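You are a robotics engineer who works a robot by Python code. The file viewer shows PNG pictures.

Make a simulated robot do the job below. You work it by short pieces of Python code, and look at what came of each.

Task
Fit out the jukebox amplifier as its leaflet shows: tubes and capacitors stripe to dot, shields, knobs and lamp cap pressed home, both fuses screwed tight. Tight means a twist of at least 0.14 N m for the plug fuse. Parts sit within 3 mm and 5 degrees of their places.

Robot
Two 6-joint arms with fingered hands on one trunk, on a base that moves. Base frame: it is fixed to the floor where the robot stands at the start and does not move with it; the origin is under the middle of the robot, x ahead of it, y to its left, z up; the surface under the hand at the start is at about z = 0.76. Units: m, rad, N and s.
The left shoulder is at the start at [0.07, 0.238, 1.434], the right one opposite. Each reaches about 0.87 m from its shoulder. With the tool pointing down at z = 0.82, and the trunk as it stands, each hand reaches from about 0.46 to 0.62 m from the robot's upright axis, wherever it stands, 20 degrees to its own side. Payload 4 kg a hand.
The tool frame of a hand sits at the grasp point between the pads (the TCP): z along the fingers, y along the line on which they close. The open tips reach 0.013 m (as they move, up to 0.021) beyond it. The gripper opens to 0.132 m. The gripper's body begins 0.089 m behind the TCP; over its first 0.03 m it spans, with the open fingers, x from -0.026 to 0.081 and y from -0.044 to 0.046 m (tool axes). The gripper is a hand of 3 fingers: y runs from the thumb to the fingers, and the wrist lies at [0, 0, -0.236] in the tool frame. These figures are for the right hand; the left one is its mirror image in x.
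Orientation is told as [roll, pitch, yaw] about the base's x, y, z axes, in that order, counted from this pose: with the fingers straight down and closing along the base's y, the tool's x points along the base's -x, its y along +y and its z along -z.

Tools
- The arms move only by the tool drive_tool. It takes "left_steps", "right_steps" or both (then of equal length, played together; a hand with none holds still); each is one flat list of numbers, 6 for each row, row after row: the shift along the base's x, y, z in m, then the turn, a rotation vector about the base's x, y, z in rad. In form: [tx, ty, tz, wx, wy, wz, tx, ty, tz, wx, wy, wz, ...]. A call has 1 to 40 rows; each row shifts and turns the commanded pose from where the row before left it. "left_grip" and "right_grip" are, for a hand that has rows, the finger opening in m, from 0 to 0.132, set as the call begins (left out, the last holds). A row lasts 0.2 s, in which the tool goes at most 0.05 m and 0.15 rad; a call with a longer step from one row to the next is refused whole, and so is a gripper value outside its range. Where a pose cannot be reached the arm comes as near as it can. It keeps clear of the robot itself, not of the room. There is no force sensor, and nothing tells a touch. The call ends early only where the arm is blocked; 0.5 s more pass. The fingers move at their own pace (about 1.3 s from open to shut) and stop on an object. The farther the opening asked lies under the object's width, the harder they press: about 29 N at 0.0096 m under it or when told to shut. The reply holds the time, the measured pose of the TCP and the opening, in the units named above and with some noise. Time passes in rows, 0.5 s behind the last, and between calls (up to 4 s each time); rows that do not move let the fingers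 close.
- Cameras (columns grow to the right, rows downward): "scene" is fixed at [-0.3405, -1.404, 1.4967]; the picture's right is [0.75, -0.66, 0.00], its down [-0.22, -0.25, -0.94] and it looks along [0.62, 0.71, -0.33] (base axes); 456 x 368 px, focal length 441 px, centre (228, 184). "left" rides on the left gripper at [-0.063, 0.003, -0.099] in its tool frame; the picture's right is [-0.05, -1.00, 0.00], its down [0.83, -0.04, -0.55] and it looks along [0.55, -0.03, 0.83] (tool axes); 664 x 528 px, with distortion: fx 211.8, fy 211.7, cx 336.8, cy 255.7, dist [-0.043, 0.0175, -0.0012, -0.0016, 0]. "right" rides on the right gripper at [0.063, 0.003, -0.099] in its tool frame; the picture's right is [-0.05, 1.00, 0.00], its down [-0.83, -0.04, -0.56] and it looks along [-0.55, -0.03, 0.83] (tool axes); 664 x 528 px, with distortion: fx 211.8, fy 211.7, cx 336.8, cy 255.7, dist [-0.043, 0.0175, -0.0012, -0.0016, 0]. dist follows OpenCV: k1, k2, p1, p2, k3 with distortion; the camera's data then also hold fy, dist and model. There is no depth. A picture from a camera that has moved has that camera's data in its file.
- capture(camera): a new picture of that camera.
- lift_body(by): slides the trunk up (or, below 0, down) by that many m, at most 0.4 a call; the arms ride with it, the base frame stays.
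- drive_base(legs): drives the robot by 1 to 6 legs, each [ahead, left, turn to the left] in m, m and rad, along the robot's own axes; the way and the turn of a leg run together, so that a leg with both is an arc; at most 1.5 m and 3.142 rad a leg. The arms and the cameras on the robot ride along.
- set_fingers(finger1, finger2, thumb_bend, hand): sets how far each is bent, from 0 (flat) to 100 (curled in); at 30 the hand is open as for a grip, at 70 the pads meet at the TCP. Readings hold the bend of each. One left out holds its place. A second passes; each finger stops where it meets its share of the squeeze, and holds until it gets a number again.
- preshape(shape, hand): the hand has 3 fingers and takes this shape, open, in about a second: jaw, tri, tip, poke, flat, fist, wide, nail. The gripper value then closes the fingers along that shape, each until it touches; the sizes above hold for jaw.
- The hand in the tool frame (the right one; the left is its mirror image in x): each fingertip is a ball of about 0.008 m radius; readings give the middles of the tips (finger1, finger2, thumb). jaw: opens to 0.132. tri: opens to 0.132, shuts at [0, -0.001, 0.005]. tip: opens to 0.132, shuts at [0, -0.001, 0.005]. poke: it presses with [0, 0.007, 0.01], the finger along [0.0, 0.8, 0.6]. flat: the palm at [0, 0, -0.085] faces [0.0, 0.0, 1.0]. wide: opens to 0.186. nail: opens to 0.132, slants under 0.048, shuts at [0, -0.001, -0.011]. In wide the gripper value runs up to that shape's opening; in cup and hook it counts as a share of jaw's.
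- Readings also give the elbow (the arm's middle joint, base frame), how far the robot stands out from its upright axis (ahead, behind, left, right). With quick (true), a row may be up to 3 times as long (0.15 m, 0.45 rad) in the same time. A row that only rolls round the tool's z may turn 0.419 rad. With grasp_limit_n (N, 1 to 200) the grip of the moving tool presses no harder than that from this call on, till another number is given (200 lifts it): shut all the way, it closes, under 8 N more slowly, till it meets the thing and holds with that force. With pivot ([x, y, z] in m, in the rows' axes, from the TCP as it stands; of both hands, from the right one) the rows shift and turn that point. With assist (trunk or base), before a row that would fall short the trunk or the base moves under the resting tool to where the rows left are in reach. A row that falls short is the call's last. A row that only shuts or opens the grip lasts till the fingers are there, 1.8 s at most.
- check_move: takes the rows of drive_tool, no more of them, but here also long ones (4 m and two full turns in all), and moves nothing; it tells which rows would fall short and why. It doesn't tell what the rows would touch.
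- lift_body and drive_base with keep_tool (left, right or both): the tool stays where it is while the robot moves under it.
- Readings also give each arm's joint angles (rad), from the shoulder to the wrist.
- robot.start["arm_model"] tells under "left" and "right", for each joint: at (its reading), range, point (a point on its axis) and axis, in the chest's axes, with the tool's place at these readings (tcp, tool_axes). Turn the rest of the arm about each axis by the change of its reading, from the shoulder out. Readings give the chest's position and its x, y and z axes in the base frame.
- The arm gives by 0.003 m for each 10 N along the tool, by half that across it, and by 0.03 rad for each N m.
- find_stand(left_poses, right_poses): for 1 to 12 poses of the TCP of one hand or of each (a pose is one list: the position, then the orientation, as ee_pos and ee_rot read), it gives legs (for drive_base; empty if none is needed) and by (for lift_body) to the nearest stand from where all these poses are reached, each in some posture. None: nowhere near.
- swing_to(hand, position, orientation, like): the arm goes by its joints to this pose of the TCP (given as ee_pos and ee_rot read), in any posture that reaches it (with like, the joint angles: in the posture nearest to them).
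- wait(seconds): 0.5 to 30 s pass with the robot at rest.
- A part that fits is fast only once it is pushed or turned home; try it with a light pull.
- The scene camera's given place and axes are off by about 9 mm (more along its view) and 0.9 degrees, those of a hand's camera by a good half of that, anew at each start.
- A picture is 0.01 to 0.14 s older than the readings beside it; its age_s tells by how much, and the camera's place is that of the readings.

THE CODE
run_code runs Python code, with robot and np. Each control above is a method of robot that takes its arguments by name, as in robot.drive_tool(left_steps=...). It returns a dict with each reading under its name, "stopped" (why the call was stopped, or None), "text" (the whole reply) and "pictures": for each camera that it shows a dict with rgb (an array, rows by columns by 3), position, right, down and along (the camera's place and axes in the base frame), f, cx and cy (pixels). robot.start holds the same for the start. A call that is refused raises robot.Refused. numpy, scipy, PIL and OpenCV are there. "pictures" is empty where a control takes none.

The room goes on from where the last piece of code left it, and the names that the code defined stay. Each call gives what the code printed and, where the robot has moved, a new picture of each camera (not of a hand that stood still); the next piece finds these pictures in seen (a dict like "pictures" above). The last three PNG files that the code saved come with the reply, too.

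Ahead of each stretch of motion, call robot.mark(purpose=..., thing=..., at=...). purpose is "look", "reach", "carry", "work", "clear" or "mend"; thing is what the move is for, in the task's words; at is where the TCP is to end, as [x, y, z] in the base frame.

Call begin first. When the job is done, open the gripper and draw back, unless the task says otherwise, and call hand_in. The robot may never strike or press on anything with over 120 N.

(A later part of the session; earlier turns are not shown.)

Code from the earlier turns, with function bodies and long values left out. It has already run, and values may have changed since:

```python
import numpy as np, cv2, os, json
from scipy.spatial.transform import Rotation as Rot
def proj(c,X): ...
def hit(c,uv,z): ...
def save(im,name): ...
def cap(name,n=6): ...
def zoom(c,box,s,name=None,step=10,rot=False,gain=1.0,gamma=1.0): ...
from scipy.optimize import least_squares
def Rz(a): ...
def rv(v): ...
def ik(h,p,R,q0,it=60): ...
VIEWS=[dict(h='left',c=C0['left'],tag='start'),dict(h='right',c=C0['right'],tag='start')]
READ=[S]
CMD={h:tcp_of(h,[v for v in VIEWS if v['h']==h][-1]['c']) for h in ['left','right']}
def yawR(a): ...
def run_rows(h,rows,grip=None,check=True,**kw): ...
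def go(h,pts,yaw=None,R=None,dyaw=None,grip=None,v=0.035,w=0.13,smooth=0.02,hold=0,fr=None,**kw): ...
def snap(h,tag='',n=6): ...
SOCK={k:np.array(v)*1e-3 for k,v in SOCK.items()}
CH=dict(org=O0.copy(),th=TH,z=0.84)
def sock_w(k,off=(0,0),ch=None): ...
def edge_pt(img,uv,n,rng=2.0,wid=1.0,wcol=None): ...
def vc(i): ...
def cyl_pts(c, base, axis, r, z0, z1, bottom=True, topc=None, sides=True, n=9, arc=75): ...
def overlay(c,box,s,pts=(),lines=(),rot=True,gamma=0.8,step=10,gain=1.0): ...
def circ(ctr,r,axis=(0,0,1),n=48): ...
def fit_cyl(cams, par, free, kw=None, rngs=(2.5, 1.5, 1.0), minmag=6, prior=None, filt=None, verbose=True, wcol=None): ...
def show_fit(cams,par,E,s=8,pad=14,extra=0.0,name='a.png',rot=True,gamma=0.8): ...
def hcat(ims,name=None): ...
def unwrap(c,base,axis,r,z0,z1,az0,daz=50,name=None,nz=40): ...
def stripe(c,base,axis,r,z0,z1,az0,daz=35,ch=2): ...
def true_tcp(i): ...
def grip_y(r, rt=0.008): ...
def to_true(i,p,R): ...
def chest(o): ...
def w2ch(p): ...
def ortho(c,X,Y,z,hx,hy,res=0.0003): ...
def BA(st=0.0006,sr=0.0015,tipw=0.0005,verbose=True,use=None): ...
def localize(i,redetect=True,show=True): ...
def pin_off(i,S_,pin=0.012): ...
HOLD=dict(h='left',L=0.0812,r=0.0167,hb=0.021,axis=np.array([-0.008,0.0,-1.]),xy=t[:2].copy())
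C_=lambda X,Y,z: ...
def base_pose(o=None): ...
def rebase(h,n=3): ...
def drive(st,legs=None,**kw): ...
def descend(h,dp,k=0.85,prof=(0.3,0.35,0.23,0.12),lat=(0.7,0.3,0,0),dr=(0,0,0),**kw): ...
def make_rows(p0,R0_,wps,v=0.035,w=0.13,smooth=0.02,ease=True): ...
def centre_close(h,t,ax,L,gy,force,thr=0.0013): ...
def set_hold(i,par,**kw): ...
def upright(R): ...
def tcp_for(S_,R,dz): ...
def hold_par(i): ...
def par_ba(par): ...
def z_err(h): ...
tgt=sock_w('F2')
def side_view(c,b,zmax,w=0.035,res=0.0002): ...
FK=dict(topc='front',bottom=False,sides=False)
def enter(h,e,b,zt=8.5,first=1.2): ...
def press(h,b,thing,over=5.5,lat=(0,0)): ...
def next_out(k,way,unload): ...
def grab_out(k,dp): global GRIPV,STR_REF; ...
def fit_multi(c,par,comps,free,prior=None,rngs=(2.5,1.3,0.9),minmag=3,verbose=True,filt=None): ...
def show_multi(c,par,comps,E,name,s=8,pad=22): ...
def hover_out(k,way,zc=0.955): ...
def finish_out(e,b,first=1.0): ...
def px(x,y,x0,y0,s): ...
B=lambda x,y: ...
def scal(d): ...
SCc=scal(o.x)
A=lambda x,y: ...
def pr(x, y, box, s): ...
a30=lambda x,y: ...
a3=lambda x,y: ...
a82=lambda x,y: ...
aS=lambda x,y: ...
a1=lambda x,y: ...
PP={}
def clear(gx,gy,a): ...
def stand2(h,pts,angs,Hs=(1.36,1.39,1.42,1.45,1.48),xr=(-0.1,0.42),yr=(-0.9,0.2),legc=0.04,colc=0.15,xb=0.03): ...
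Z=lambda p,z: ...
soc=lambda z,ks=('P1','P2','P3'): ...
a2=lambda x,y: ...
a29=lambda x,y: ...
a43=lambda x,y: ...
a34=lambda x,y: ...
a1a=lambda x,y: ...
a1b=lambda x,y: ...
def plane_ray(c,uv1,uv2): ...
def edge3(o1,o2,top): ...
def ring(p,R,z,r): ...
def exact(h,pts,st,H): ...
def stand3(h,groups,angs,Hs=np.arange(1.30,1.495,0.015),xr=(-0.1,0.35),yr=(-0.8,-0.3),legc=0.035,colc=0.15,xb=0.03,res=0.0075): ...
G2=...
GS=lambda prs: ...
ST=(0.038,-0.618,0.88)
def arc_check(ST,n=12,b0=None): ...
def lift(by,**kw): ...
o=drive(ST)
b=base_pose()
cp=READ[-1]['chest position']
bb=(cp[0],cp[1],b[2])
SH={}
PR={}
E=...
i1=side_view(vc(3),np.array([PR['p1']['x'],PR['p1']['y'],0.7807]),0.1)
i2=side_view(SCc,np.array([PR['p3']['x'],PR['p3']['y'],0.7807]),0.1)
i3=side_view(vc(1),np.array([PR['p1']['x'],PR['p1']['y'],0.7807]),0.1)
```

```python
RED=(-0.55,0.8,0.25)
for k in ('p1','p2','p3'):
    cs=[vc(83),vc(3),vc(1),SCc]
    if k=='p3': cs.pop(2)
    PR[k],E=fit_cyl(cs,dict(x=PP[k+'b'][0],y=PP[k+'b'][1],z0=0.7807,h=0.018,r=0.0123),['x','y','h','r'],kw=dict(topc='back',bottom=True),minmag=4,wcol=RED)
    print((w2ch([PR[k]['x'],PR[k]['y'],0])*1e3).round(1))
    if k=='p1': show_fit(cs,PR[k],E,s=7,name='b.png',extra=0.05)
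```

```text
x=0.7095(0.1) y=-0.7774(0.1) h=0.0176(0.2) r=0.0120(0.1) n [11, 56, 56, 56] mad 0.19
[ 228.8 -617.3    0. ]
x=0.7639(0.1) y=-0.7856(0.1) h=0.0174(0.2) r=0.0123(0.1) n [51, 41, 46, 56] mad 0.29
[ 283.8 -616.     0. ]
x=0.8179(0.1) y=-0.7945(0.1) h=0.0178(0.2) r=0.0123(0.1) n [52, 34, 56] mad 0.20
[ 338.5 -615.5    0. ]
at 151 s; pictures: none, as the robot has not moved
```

```python
TH=CH['th']
def ikw(h,p,R,q0=None,o=None):
    o=o or READ[-1];cp,Rc=chest(o);q,e=ik(h,Rc.T@(np.array(p)-cp),Rc.T@R,q0 if q0 is not None else o[h+'_joint angles']);return q,e
def rq(h='right'): return np.array(READ[-1][h+'_joint angles'])
PL=0.046
psi=np.radians(35);Rp=yawR(TH-np.pi+psi)
g=np.array([PR['p1']['x'],PR['p1']['y'],0.7807+PL])-Rp@[0,0.001,0]
q=rq();q[6]=1.0
print(ikw('right',g,Rp,q)); print(ikw('right',Z(sock_w('P3'),0.893),yawR(TH+psi)))
robot.mark(purpose='reach',thing='preamp tube',at=[float(x) for x in g])
go('right',[C_(190,-560,0.96),g+[0,0,0.085],g+[0,0,0.052]],R=Rp,dyaw=-1,grip=0.046,fr=[0.7,1,1],v=0.04,w=0.145,smooth=0.015)
c=snap('right','hover p1');save(c['rgb'],'a.png');zoom(c,(270,130,400,290),6,'b.png',rot=True)
```

```text
(array([ 0.17101646,  0.72361417,  0.        ,  0.66792461,  0.8346865 , -1.07693329,  1.32510923]), np.float64(9.214920460955533e-06))
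(array([ 0.51812297, -0.05585243,  0.        ,  0.92501456, -0.04864246, -1.4443725 , -1.15102333]), np.float64(9.891723167116756e-06))
t=157.3 stopped=None w=0.0460 cmd [ 0.7091 -0.7765  0.8787] [ 0.      0.     -2.7032]
   view 84 cam-cmd mm [-0.6 -0.5  0.8] mrad [-2.1  5.5 -3.3] | read-cmd mm [-1.  -0.2  0.5]
at 157 s; pictures: scene, right, a.png, b.png
```

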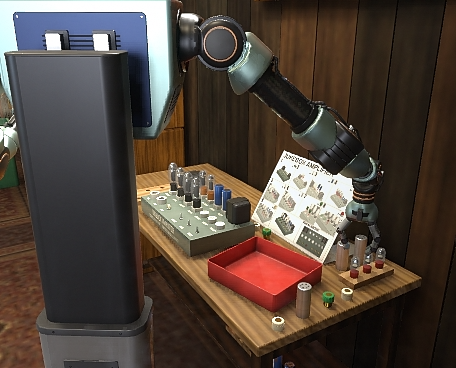

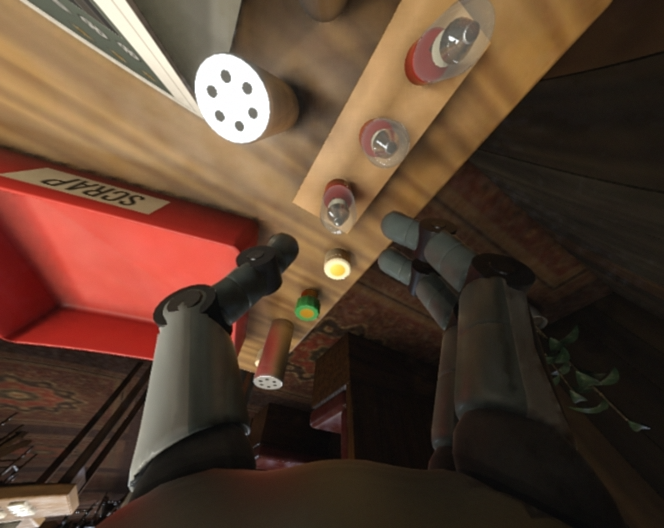

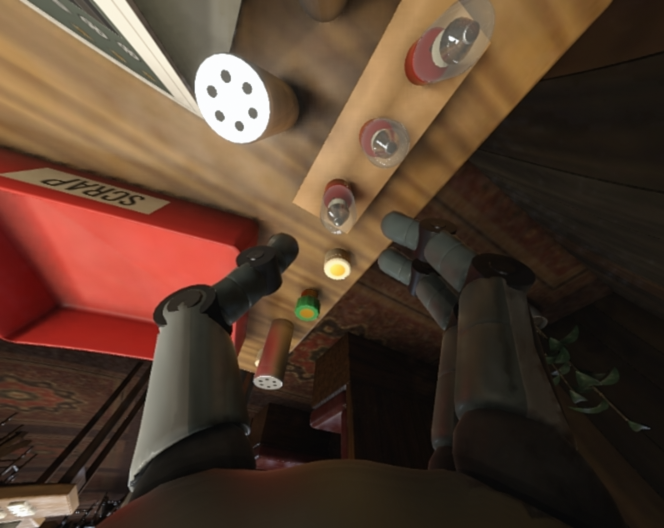

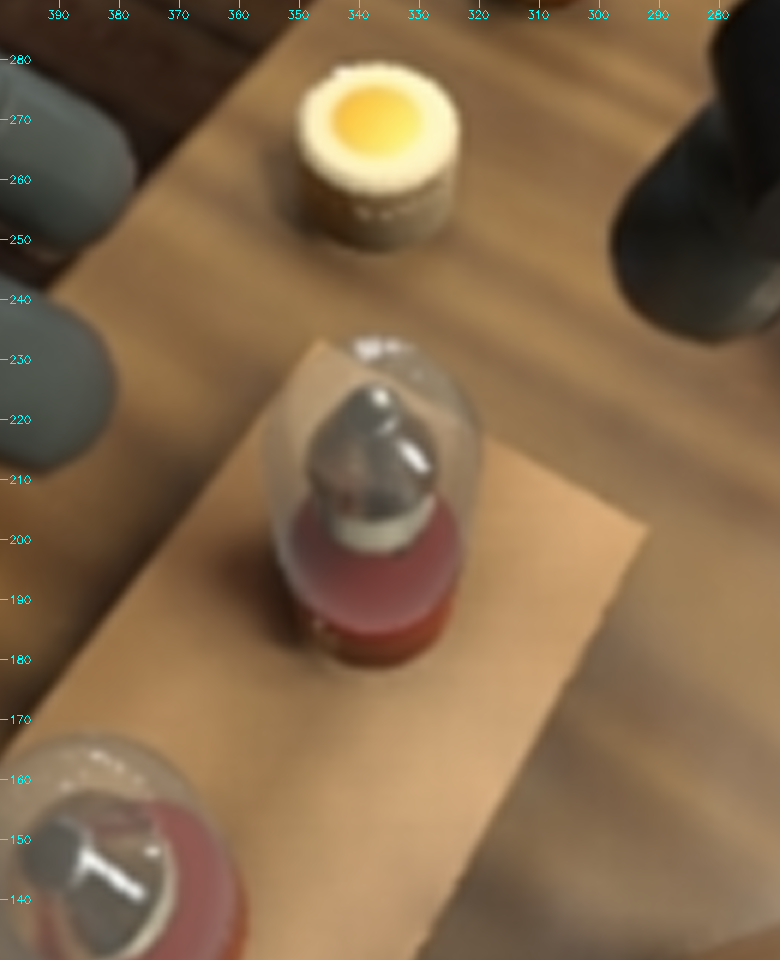

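```python
c=vc(-1)
par=dict(PR['p1'],h=0.018,r=0.0122)
pp,E=fit_cyl([c],par,['x','y'],kw=dict(arc=70,sides=False,topc=None),minmag=3,rngs=(4,2,1))
i1=show_fit([c],pp,E,s=12,name=None,extra=0.05,gamma=0.6)
print(stripe(c,*par_ba(pp),0.0122,0.003,0.015,-10,daz=35))
A_,im=unwrap(c,*par_ba(pp),0.0122,-0.002,0.02,10,daz=70,nz=100)
hcat([i1,(255*np.clip(im/255,0,1)**0.6).astype(np.uint8)],'a.png')
c2=cap('right',20);zoom(c2,(310,170,365,240),14,'b.png',rot=True,gamma=0.6)
```

```text
x=0.7090(0.1) y=-0.7757(0.1) n [15] mad 0.10
(-19.95697971704699, 7.179431915283203)
at 157 s; pictures: a.png, b.png
```

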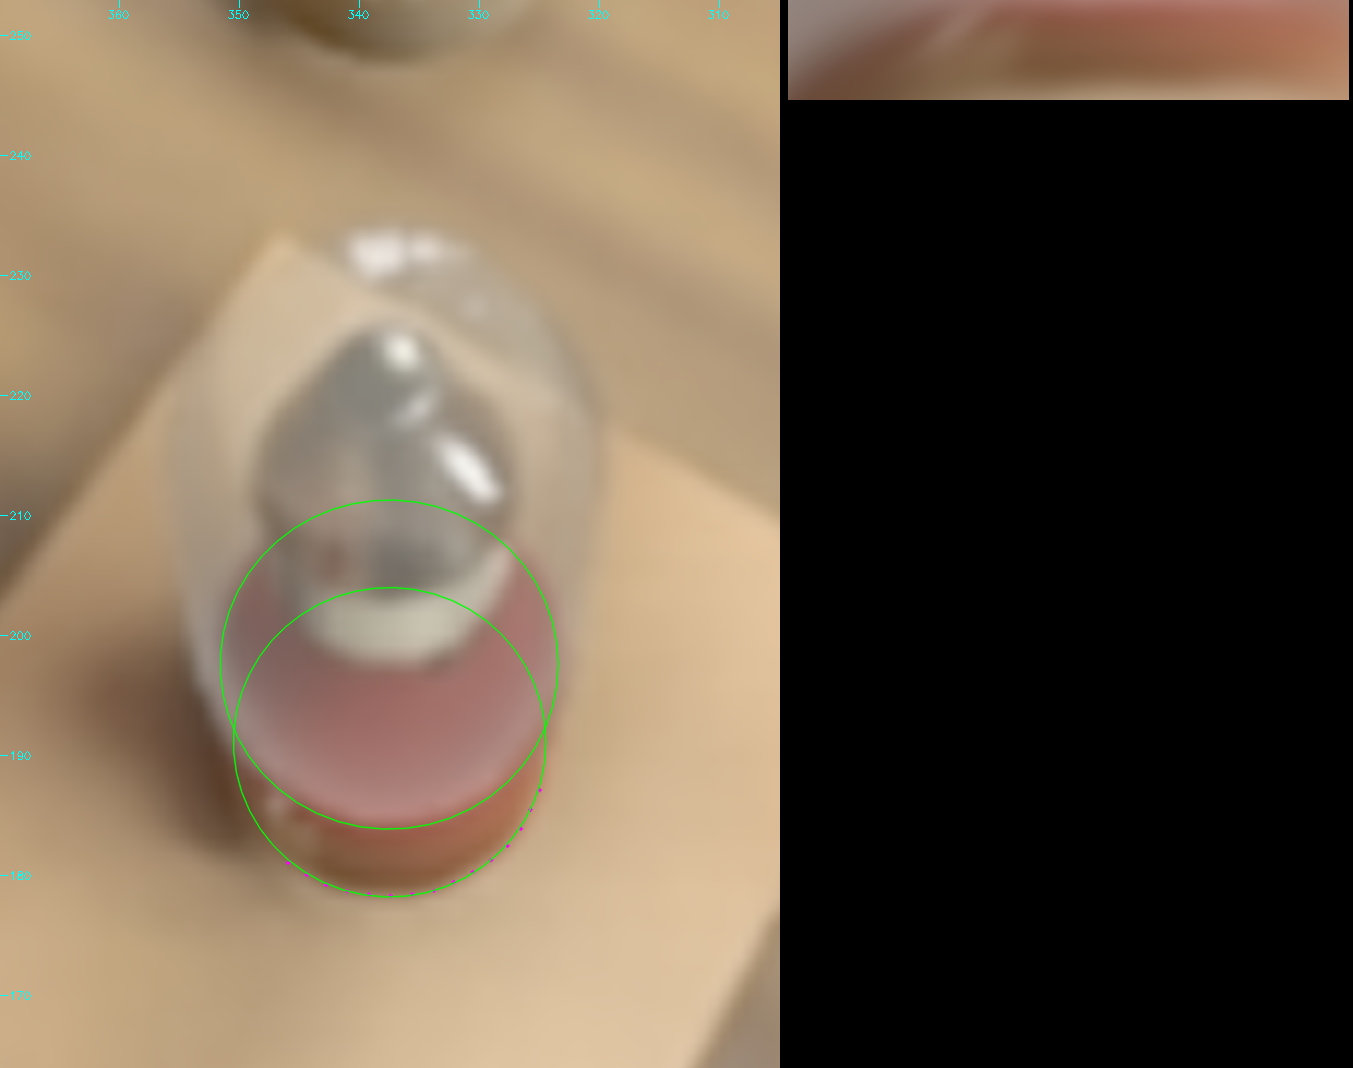

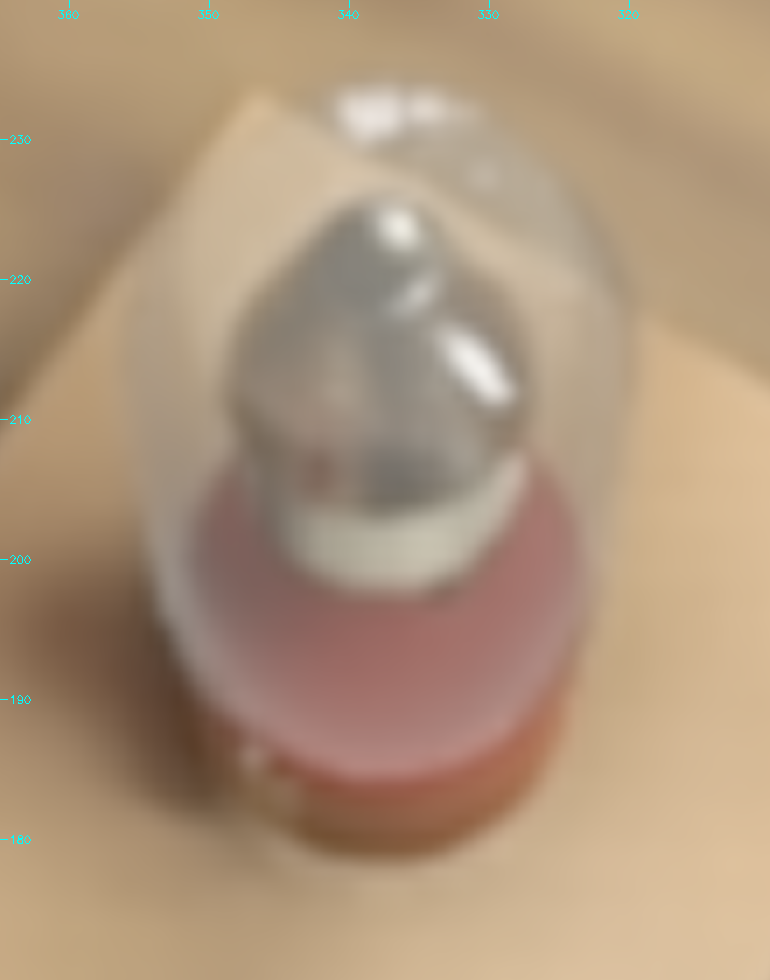

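```python
dp,dr=to_true(-1,np.array([pp['x'],pp['y'],0.7807+PL])-Rp@[0,0.001,0],Rp);print(dp*1e3,dr*1e3)
descend('right',dp,k=0.6)
c=snap('right','pre p1',10);c=vc(-1)
pq,E=fit_cyl([c],pp,['x','y'],kw=dict(arc=70,sides=False,topc=None),minmag=3,rngs=(4,2,1))
p,R=true_tcp(-1);t=R.T@(par_ba(pq)[0]-p);print((t*1e3).round(1))
i1=show_fit([c],pq,E,s=10,name=None,extra=0.05,gamma=0.6)
print(stripe(c,*par_ba(pq),0.0122,0.003,0.015,-10,daz=35))
A_,im=unwrap(c,*par_ba(pq),0.0122,-0.002,0.02,10,daz=70,nz=100)
hcat([i1,(255*np.clip(im/255,0,1)**0.6).astype(np.uint8)],'a.png')
```

```text
[  0.05231971   2.30347156 -52.77187731] [ 2.12728612 -5.48964647  3.32081988]
t=158.4 stopped=None w=0.0460 cmd [ 0.7091 -0.7752  0.8259] [ 0.      0.     -2.7032]
   view 85 cam-cmd mm [-3.4  0.2  1.6] mrad [-0.9  7.7 -2.8] | read-cmd mm [-2.3  0.2  2. ]
x=0.7074(0.1) y=-0.7745(0.1) n [17] mad 0.14
[ 2.   0.3 46.9]
(-8.732115123691843, 7.779781341552734)
at 158 s; pictures: scene, right, a.png
```

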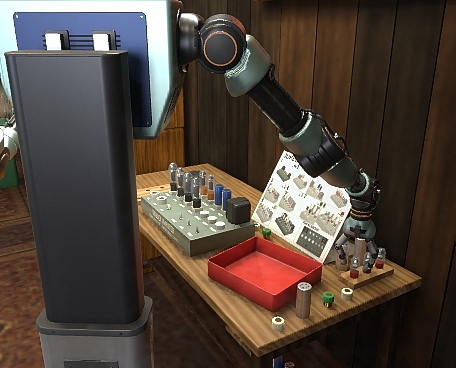

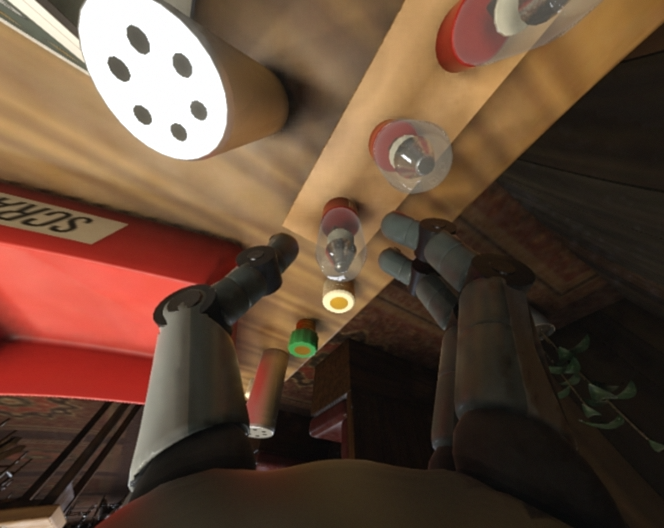

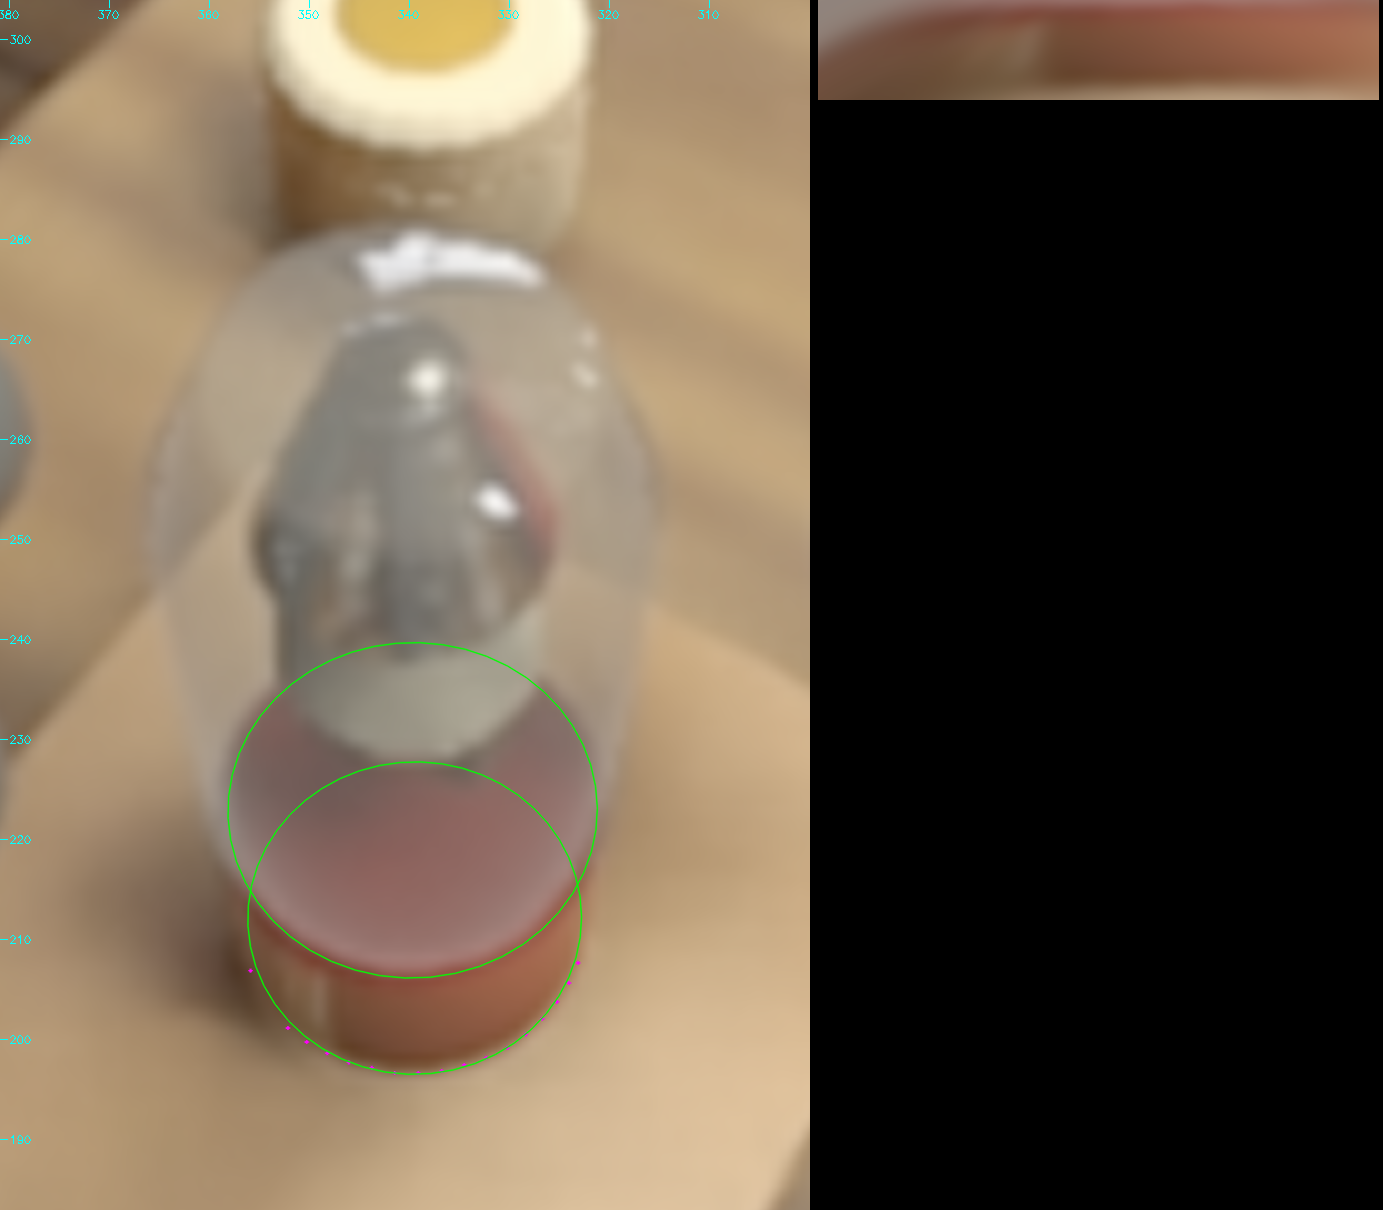

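```python
o=centre_close('right',t,R.T@[0,0,1.],0.042,grip_y(0.013),16)
snap('right','grip p1',10);GRIPV=len(VIEWS)-1;print(o['right_fingertips'],o['right_ee_pos'])
c=vc(-1)
pg,E=fit_cyl([c],pq,['x','y'],kw=dict(arc=70,sides=False,topc=None),minmag=3,rngs=(4,2,1))
i1=show_fit([c],pg,E,s=10,name=None,extra=0.05,gamma=0.6)
print(stripe(c,*par_ba(pg),0.0122,0.003,0.015,-10,daz=35))
set_hold(-1,pg)
hcat([i1],'a.png')
```

```text
off at grip height [ 1.7 -1. ]
t=159.2 stopped=None w=0.0460 cmd [ 0.7101 -0.7737  0.8259] [ 0.      0.     -2.7032]
t=161.1 stopped=None w=0.0200 cmd [ 0.7101 -0.7737  0.8259] [ 0.      0.     -2.7032]
   view 86 cam-cmd mm [-1.5 -1.3  0. ] mrad [-0.1  7.7 -2.5] | read-cmd mm [-3.3  0.   1.6]
[[0.0126, 0.0177, 0.0052], [-0.0127, 0.0176, 0.005], [0.0005, -0.0154, 0.0043]] [0.7068, -0.7737, 0.8275]
x=0.7094(0.1) y=-0.7757(0.1) n [18] mad 0.12
(-11.77761786378034, 4.855644226074219)
   hold [ 0.78  1.11 45.25] [-7.  -3.2]
at 161 s; pictures: scene, right, a.png
```

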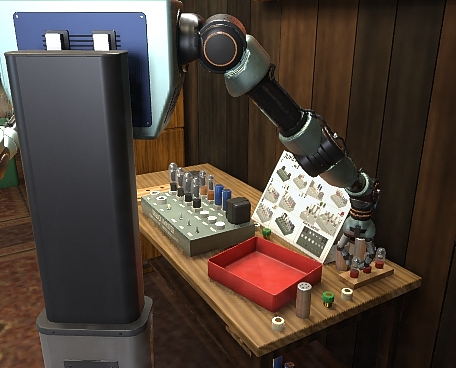

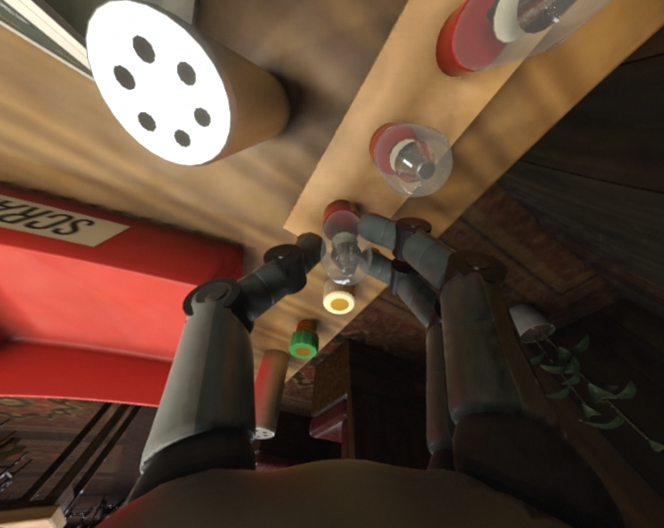

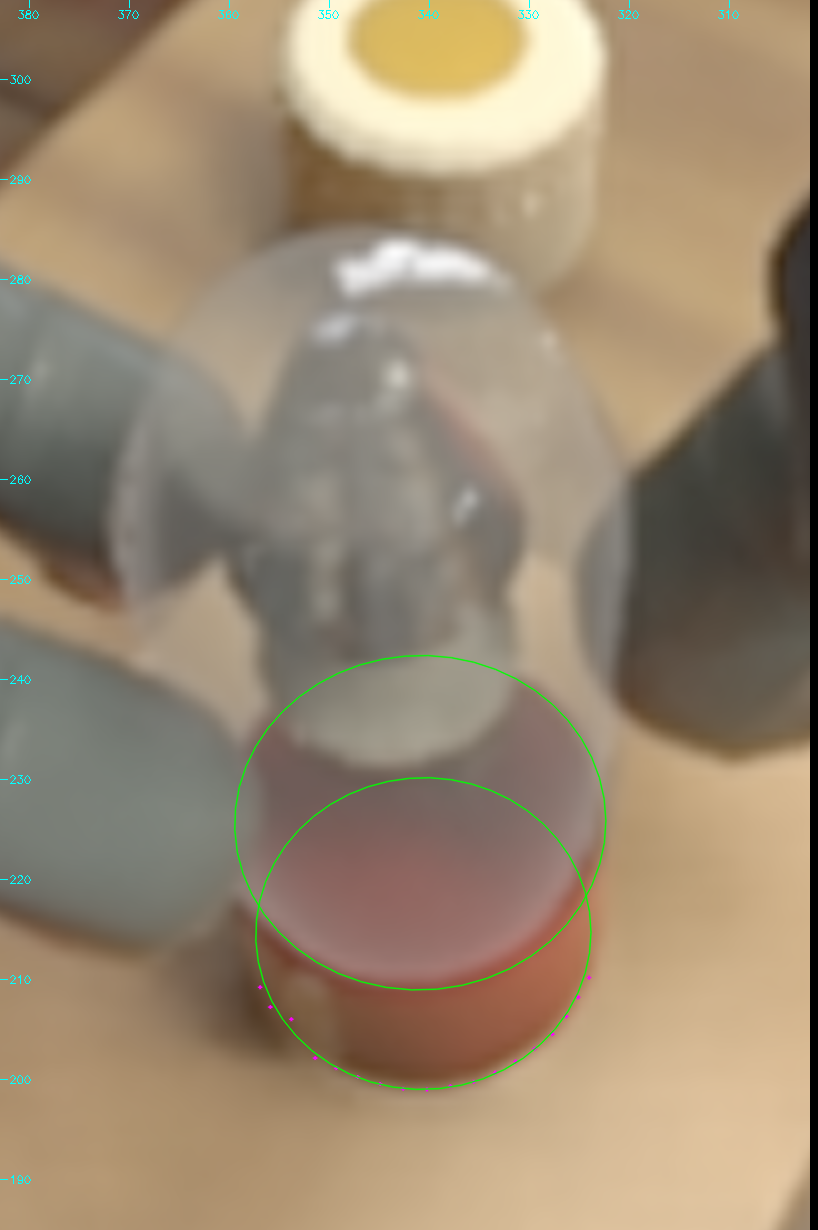

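```python
BE=(0.1,0.75,0.65)   # colour step of the mica disc
def fit_feat(obs,r0,z0,kw,wcol,side=False,free=('r','z')):
    x=np.array([r0,z0])
    for rng in (3,1.5,1.0):
        E=[]
        for c,par in obs:
            b,a=par_ba(par);uv,nn,G=cyl_pts(c,b,a,x[0],0,x[1],**kw);es=[edge_pt(c['rgb'],u,n_,rng,0.7,wcol) for u,n_ in zip(uv,nn)]
            E.append((np.array([e[0] for e in es]),nn,np.array([e[2] and e[1]>2 for e in es])))
        def f(x):
            return np.concatenate([((cyl_pts(c,*par_ba(par),x[0],0,x[1],**kw)[0]-ep)*nn).sum(1)[ok]/0.15 for (c,par),(ep,nn,ok) in zip(obs,E)])
        o=least_squares(f,x,loss='cauchy',x_scale=0.001);x=o.x
    print(x*1e3,len(o.fun),np.median(np.abs(o.fun))*0.15,np.sqrt(np.diag(np.linalg.pinv(o.jac.T@o.jac)))*1e3);return x
obs=[(vc(84),pp),(vc(85),pq)]
mica=fit_feat(obs,0.0078,0.033,FK,tuple(-np.array(BE)))
gl=fit_feat(obs,0.0122,0.0185,FK,(0,-0.7,-0.7))
PREC=[(mica[0],0,mica[1],FK,0.2,tuple(-np.array(BE))),(gl[0],0,gl[1],FK,0.3,(0,-0.7,-0.7)),(0.0122,0,0.018,dict(arc=65,sides=False),0.2,(0.58,0.58,0.58))]
def fit_pre(i,par,free=('x','y','tx','ty'),name='a.png',rngs=(3,1.5,0.9),**kw):
    p3,E=fit_multi(vc(i),par,PREC,list(free),rngs=rngs,minmag=2,**kw)
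    if name: show_multi(vc(i),p3,PREC,E,name,s=9,pad=22)
    return p3
fit_pre(84,pp,name=None);fit_pre(85,pq,name='a.png');p3=fit_pre(86,pg,name='b.png')
```

```text
[ 7.62518283 39.46021061] 34 0.1529431487482406 [0.09658743 0.33501846]
[11.44752648 17.13699543] 33 0.10504851586987736 [0.07890776 0.27861061]
x=0.7092 y=-0.7758 tx=-0.0058 ty=0.0032 | t:-0.00(17) t:0.10(16) b:-0.02(16)
x=0.7074 y=-0.7746 tx=-0.0003 ty=0.0060 | t:0.01(17) t:-0.09(17) b:-0.00(16)
x=0.7093 y=-0.7756 tx=0.0199 ty=-0.0374 | t:0.02(16) t:-0.12(18) b:0.01(16)
at 161 s; pictures: a.png, b.png
```

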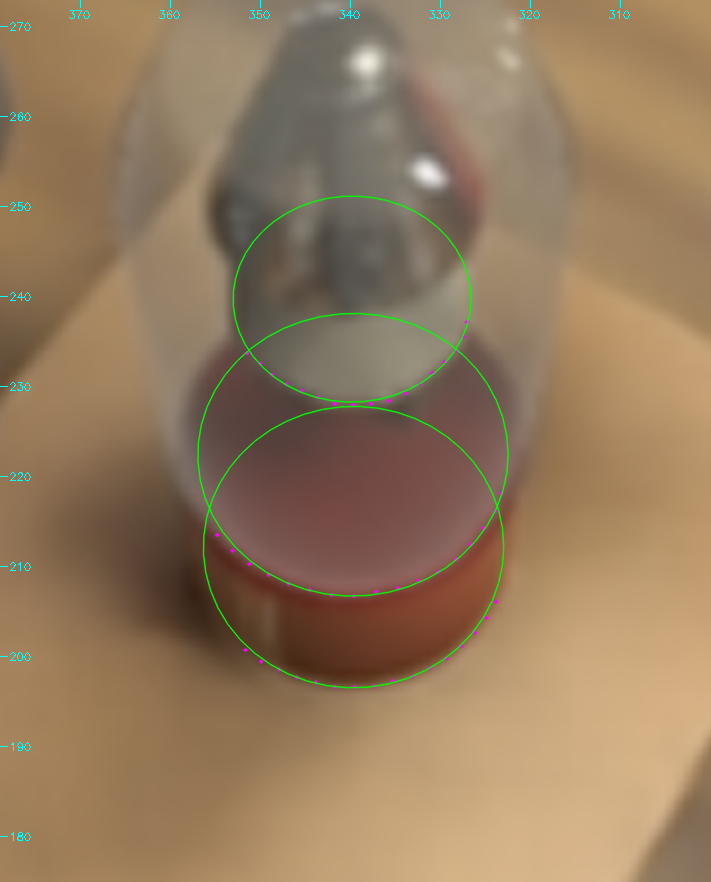

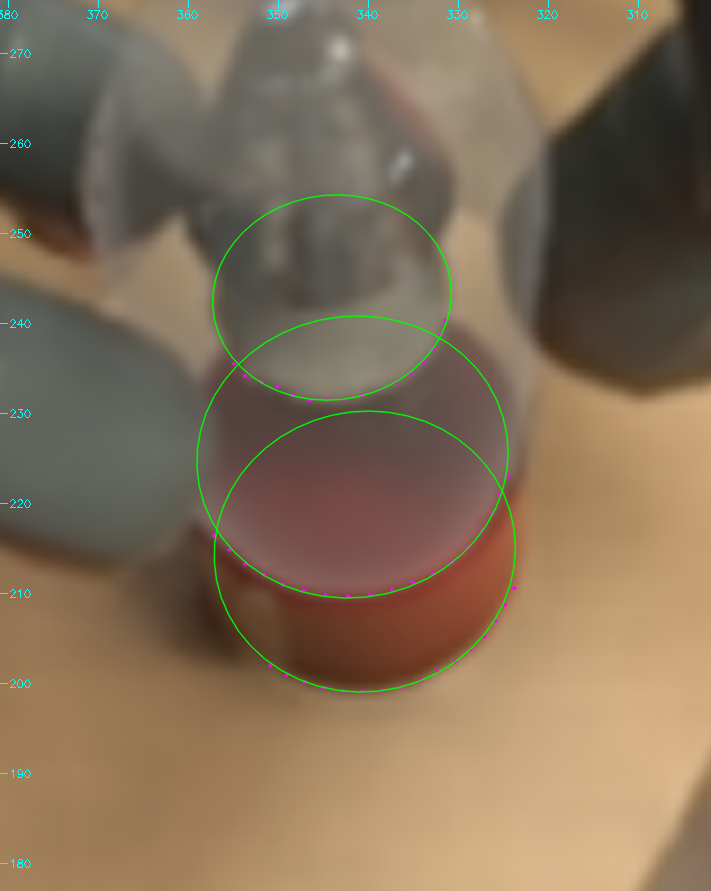

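```python
p3['z0']=0.7807+0.0005;p3=fit_pre(86,p3,name=None);set_hold(86,p3)
def carry2(h,wps,R,dyaw=0,lift=(0.008,0.014),v=0.04,w=0.145,smooth=0.025,fr=None,dry=False,**kw):
    p0,Rc_=CMD[h];rows1=np.array([[0,0,z,0,0,0] for z in lift]).reshape(-1,6);p1=p0+[0,0,sum(lift)]
    tot=Rot.from_matrix(R@Rc_.T).as_rotvec()
    if dyaw and np.sign(tot[2])!=np.sign(dyaw) and abs(tot[2])>1: tot=tot*(1-2*np.pi/np.linalg.norm(tot))
    if fr is None:
        L=np.cumsum(np.linalg.norm(np.diff(np.r_[[p1],wps],axis=0),axis=1));fr=L/L[-1]
    rows2=make_rows(p1,None,[(np.array(p),tot*f) for p,f in zip(wps,fr)],v=v,w=w,smooth=smooth)
    rows=np.r_[rows1,rows2]
    if dry: print(len(rows),robot.check_move(**{h+'_steps':[float(x) for x in rows.ravel()]})['text']);return rows
    return run_rows(h,rows,**kw)
def to_sock2(h,S_,way,thing,turn,fr,off=(0,0,0),roff=(0,0,0),dz=0.020,zc=0.93,tag='',**kw):
    global tgt
    Ru=Rz(turn)@upright(true_tcp(GRIPV)[1]);Rn=rv(-np.array(roff)*1e-3)@Ru
    tgt=np.array(S_);hv=tcp_for(tgt,Ru,dz)-np.array(off)*1e-3
    if not kw.get('dry'): robot.mark(purpose='carry',thing=thing,at=[float(hv[0]),float(hv[1]),float(hv[2]-dz)])
    o=carry2(h,list(way)+[[hv[0],hv[1],zc],hv],Rn,dyaw=turn,fr=fr,**kw)
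    if kw.get('dry'): return o
    snap(h,'hover '+tag,8);localize(-1);print(o[h+'_fingertips'])
p0=CMD['right'][0]
way=[[p0[0],p0[1],0.885],C_(160,-545,0.905),C_(0,-290,0.932)]
rows=to_sock2('right',sock_w('P3'),way,'preamp tube',np.pi,[0,0.15,0.87,1,1],roff=(-3,3,0),dry=True)
```

```text
x=0.7094 y=-0.7756 tx=0.0234 ty=-0.0374 | t:0.03(16) t:-0.14(18) b:0.02(16)
   hold [ 0.86  0.99 44.75] [-1.6 40.6]
28 every row is in reach
right fingertips at the last pose, as now bent (base frame): [[0.533, -0.322, 0.909], [0.555, -0.312, 0.909], [0.558, -0.348, 0.909]]
at 161 s; pictures: scene
```

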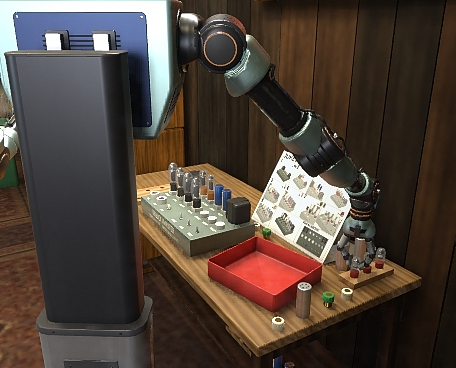

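```python
to_sock2('right',sock_w('P3'),way,'preamp tube',np.pi,[0,0.15,0.87,1,1],roff=(-3,3,0),tag='P3')
print(VIEWS[-1]['obs'].keys(),VIEWS[-1]['pts'].keys())
p4=fit_pre(-1,hold_par(-1));set_hold(-1,p4);e,b=pin_off(-1,tgt)
print(stripe(vc(-1),*par_ba(p4),0.0122,0.003,0.015,170,daz=30))
zoom(VIEWS[-1]['c'],(305,160,375,245),12,'b.png',rot=True,gamma=0.8)
```

```text
t=167.6 stopped=None w=0.0201 cmd [ 0.5532 -0.3334  0.9116] [ 0.0421 -0.0056  0.4358]
   view 87 cam-cmd mm [-0.1 -1.1  3.2] mrad [-0.2 -4.2 -3.6] | read-cmd mm [-1.4 -1.5  2.1]
   loc n=10 rms 0.07 dv [-0.6 -0.4 -0.7 -0.8  1.2  0. ]
[[0.0122, 0.018, 0.0037], [-0.0127, 0.0176, 0.005], [0.0002, -0.0168, 0.0041]]
dict_keys([]) dict_keys(['lO1', 'lO2', 'lP1', 'lU1', 'lU2', 'lPI', 'lV', 'lB', 'lT', 'U2'])
x=0.5506 y=-0.3322 tx=-0.0011 ty=-0.0198 | t:0.02(15) t:-0.35(19) b:0.15(15)
   hold [ 0.84  1.4  44.76] [ 1.5 22.4]
   base over socket 22.6 mm, pins off [-0.64 -0.77] mm, tilt [ -1.1 -19.8] mrad
(169.22570694559548, 32.43516540527344)
at 168 s; pictures: scene, right, a.png, b.png
```

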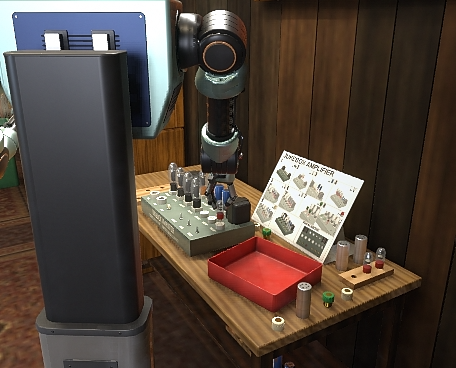

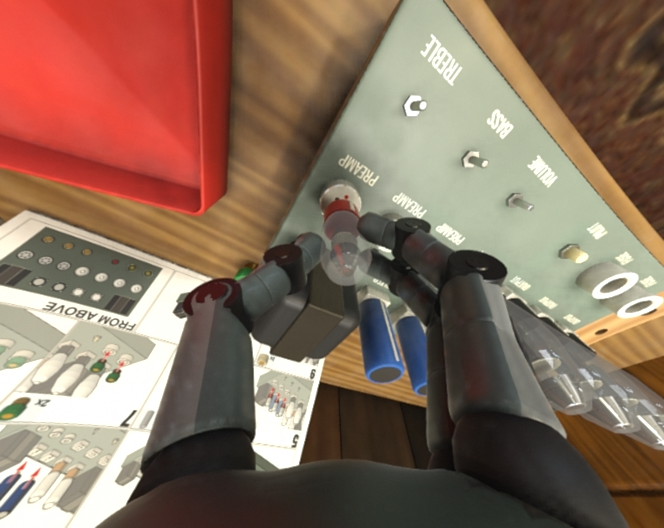

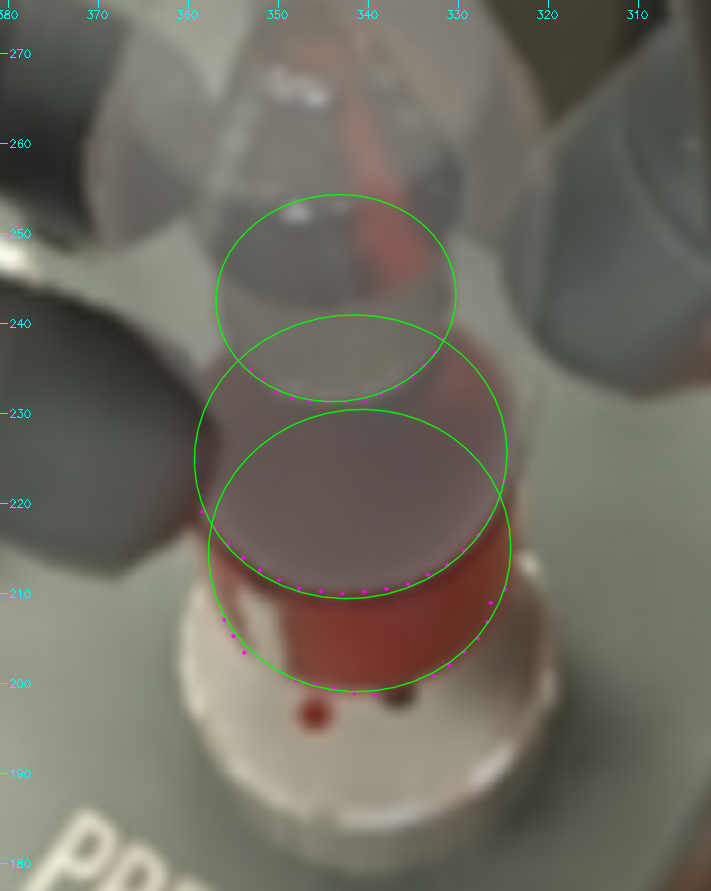

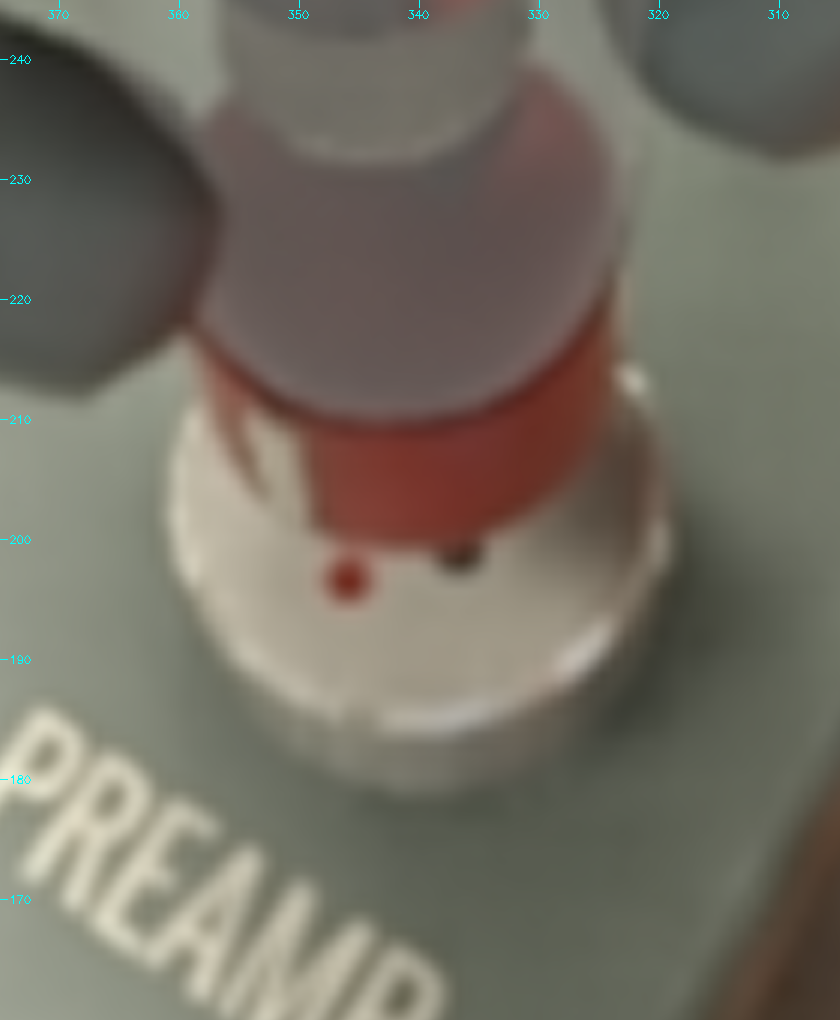

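```python
USE=[0,1,2,3,4,5,6,7,13,25,29,34,40,43,50,51]
USE+= [83,87,81]
BA(use=USE,verbose=False)
for i in (1,3,51,83,87): print(i,(VIEWS[i]['dv']*1e3).round(1))
def prof(i,par,z,half=0.018):
    c=vc(i);b,a=par_ba(par);ctr=b+a*z;d=c['position']-ctr;d[2]=0;d/=np.linalg.norm(d);e=np.cross([0,0,1.],d)
    return e
ims=[]
for i,par in ((85,pq),(86,p3),(87,p4)):
    c=vc(i);b,a=par_ba(par);a=a/np.linalg.norm(a)
    L=[(proj(c,circ(b+a*z,r_,a)),(0,255,0)) for z,r_ in ((0,0.0122),(0.05,0.0129))]
    ims.append(overlay(c,(310,190,380,290),7.5,[],L,gamma=0.7))
hcat(ims,'a.png')
```

```text
calL [ 6.1  3.2 -9.9 -1.8  5.8 -7.1] sd [0.2 0.2 0.5 0.8 0.8 0.9]
calR [ -2.3  -0.4   0.2  -8.2   5.8 -10.1] sd [0.3 0.3 0.5 1.5 1.1 1.1]
th -9.89 z 0.847 0.8311 rt 0.0082 tip rms [np.float64(0.54), np.float64(0.27)]
{'R1': (81.5, 77.6), 'R2': (81.4, 14.6), 'F1': (81.3, -47.6), 'F2': (81.4, -107.6), 'O1': (-3.6, 182.9), 'O2': (-3.7, 112.8), 'O3': (-3.7, 42.6), 'O4': (-3.7, -27.5), 'P1': (-3.6, -90.6), 'P2': (-3.6, -147.7), 'P3': (-3.7, -204.8)}
1 [-0.3  0.9  0.1  0.5 -0.7 -0.7]
3 [0.  0.4 0.  0.2 0.2 0.1]
51 [-0.1 -0.1 -0.2 -0.4  0.2 -0.1]
83 [ 0.3 -0.   0.6  1.3  0.2  0.4]
87 [-0.6 -0.2 -0.6 -1.1  0.7 -0. ]
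at 168 s; pictures: a.png
```

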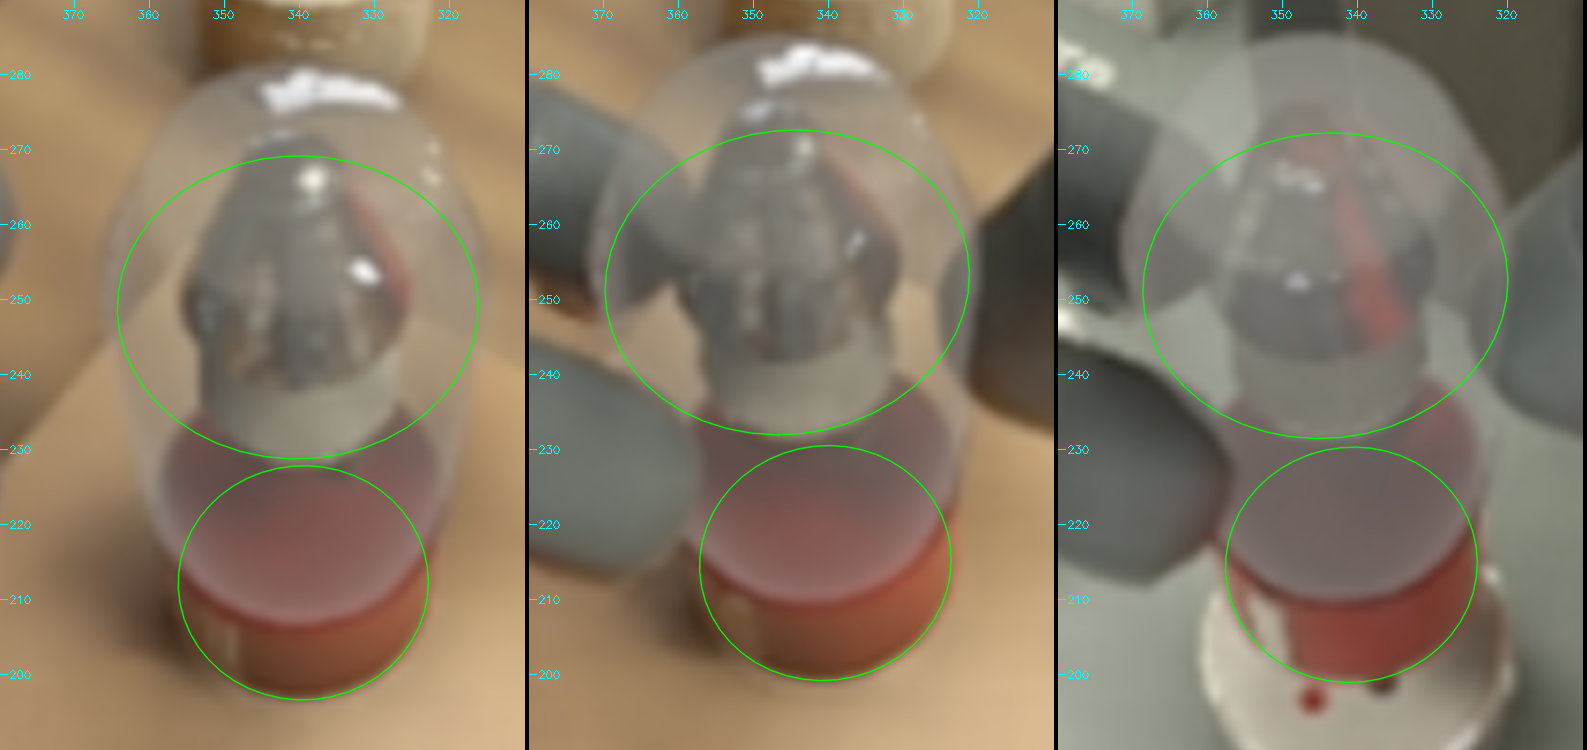

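```python
BASEC=[(0.0122,0,0.018,dict(arc=70,sides=False),0.2,(0.3,0.7,0.6))]
def fit_base(i,par,mask=None,name='a.png',rngs=(2.5,1.3,0.9)):
    def filt(uv,G): return np.ones(len(uv),bool) if mask is None else ~((uv[:,0]>mask[0])&(uv[:,0]<mask[1]))
    p_,E=fit_multi(vc(i),par,BASEC,['x','y'],rngs=rngs,minmag=5,filt=filt)
    if name: show_multi(vc(i),p_,BASEC,E,name,s=10,pad=20)
    return p_
HOLD['L']=0.0463;HOLD['xy']=np.array([0.0002,0.0012]);ax=np.array([-0.002,0.038,-1]);HOLD['axis']=ax/np.linalg.norm(ax)
p4=fit_base(-1,hold_par(-1),mask=(348,356));set_hold(-1,p4);e,b=pin_off(-1,tgt,0.010)
c=vc(-1)
L=[(proj(c,circ(tgt,0.0175)),(0,255,0))]
hcat([overlay(c,(310,170,370,225),14,[(proj(c,tgt[None]+Rz(TH)@np.array([-0.0105,0,0])),(0,255,255))],L)],'b.png')
hcat([zoom(VIEWS[43]['c'],(245,60,300,130),10,rot=True),np.clip(ortho(vc(43),*SOCK['P1'],0.847,0.022,0.022,0.00007),0,255).astype(np.uint8)],'c.png')
```

```text
x=0.5511 y=-0.3320 | b:0.01(11)
   hold [ 0.47  1.25 46.3 ] [-2. 38.]
   base over socket 21.1 mm, pins off [-0.13 -0.71] mm, tilt [-5.  -3.9] mrad
at 168 s; pictures: a.png, b.png, c.png
```

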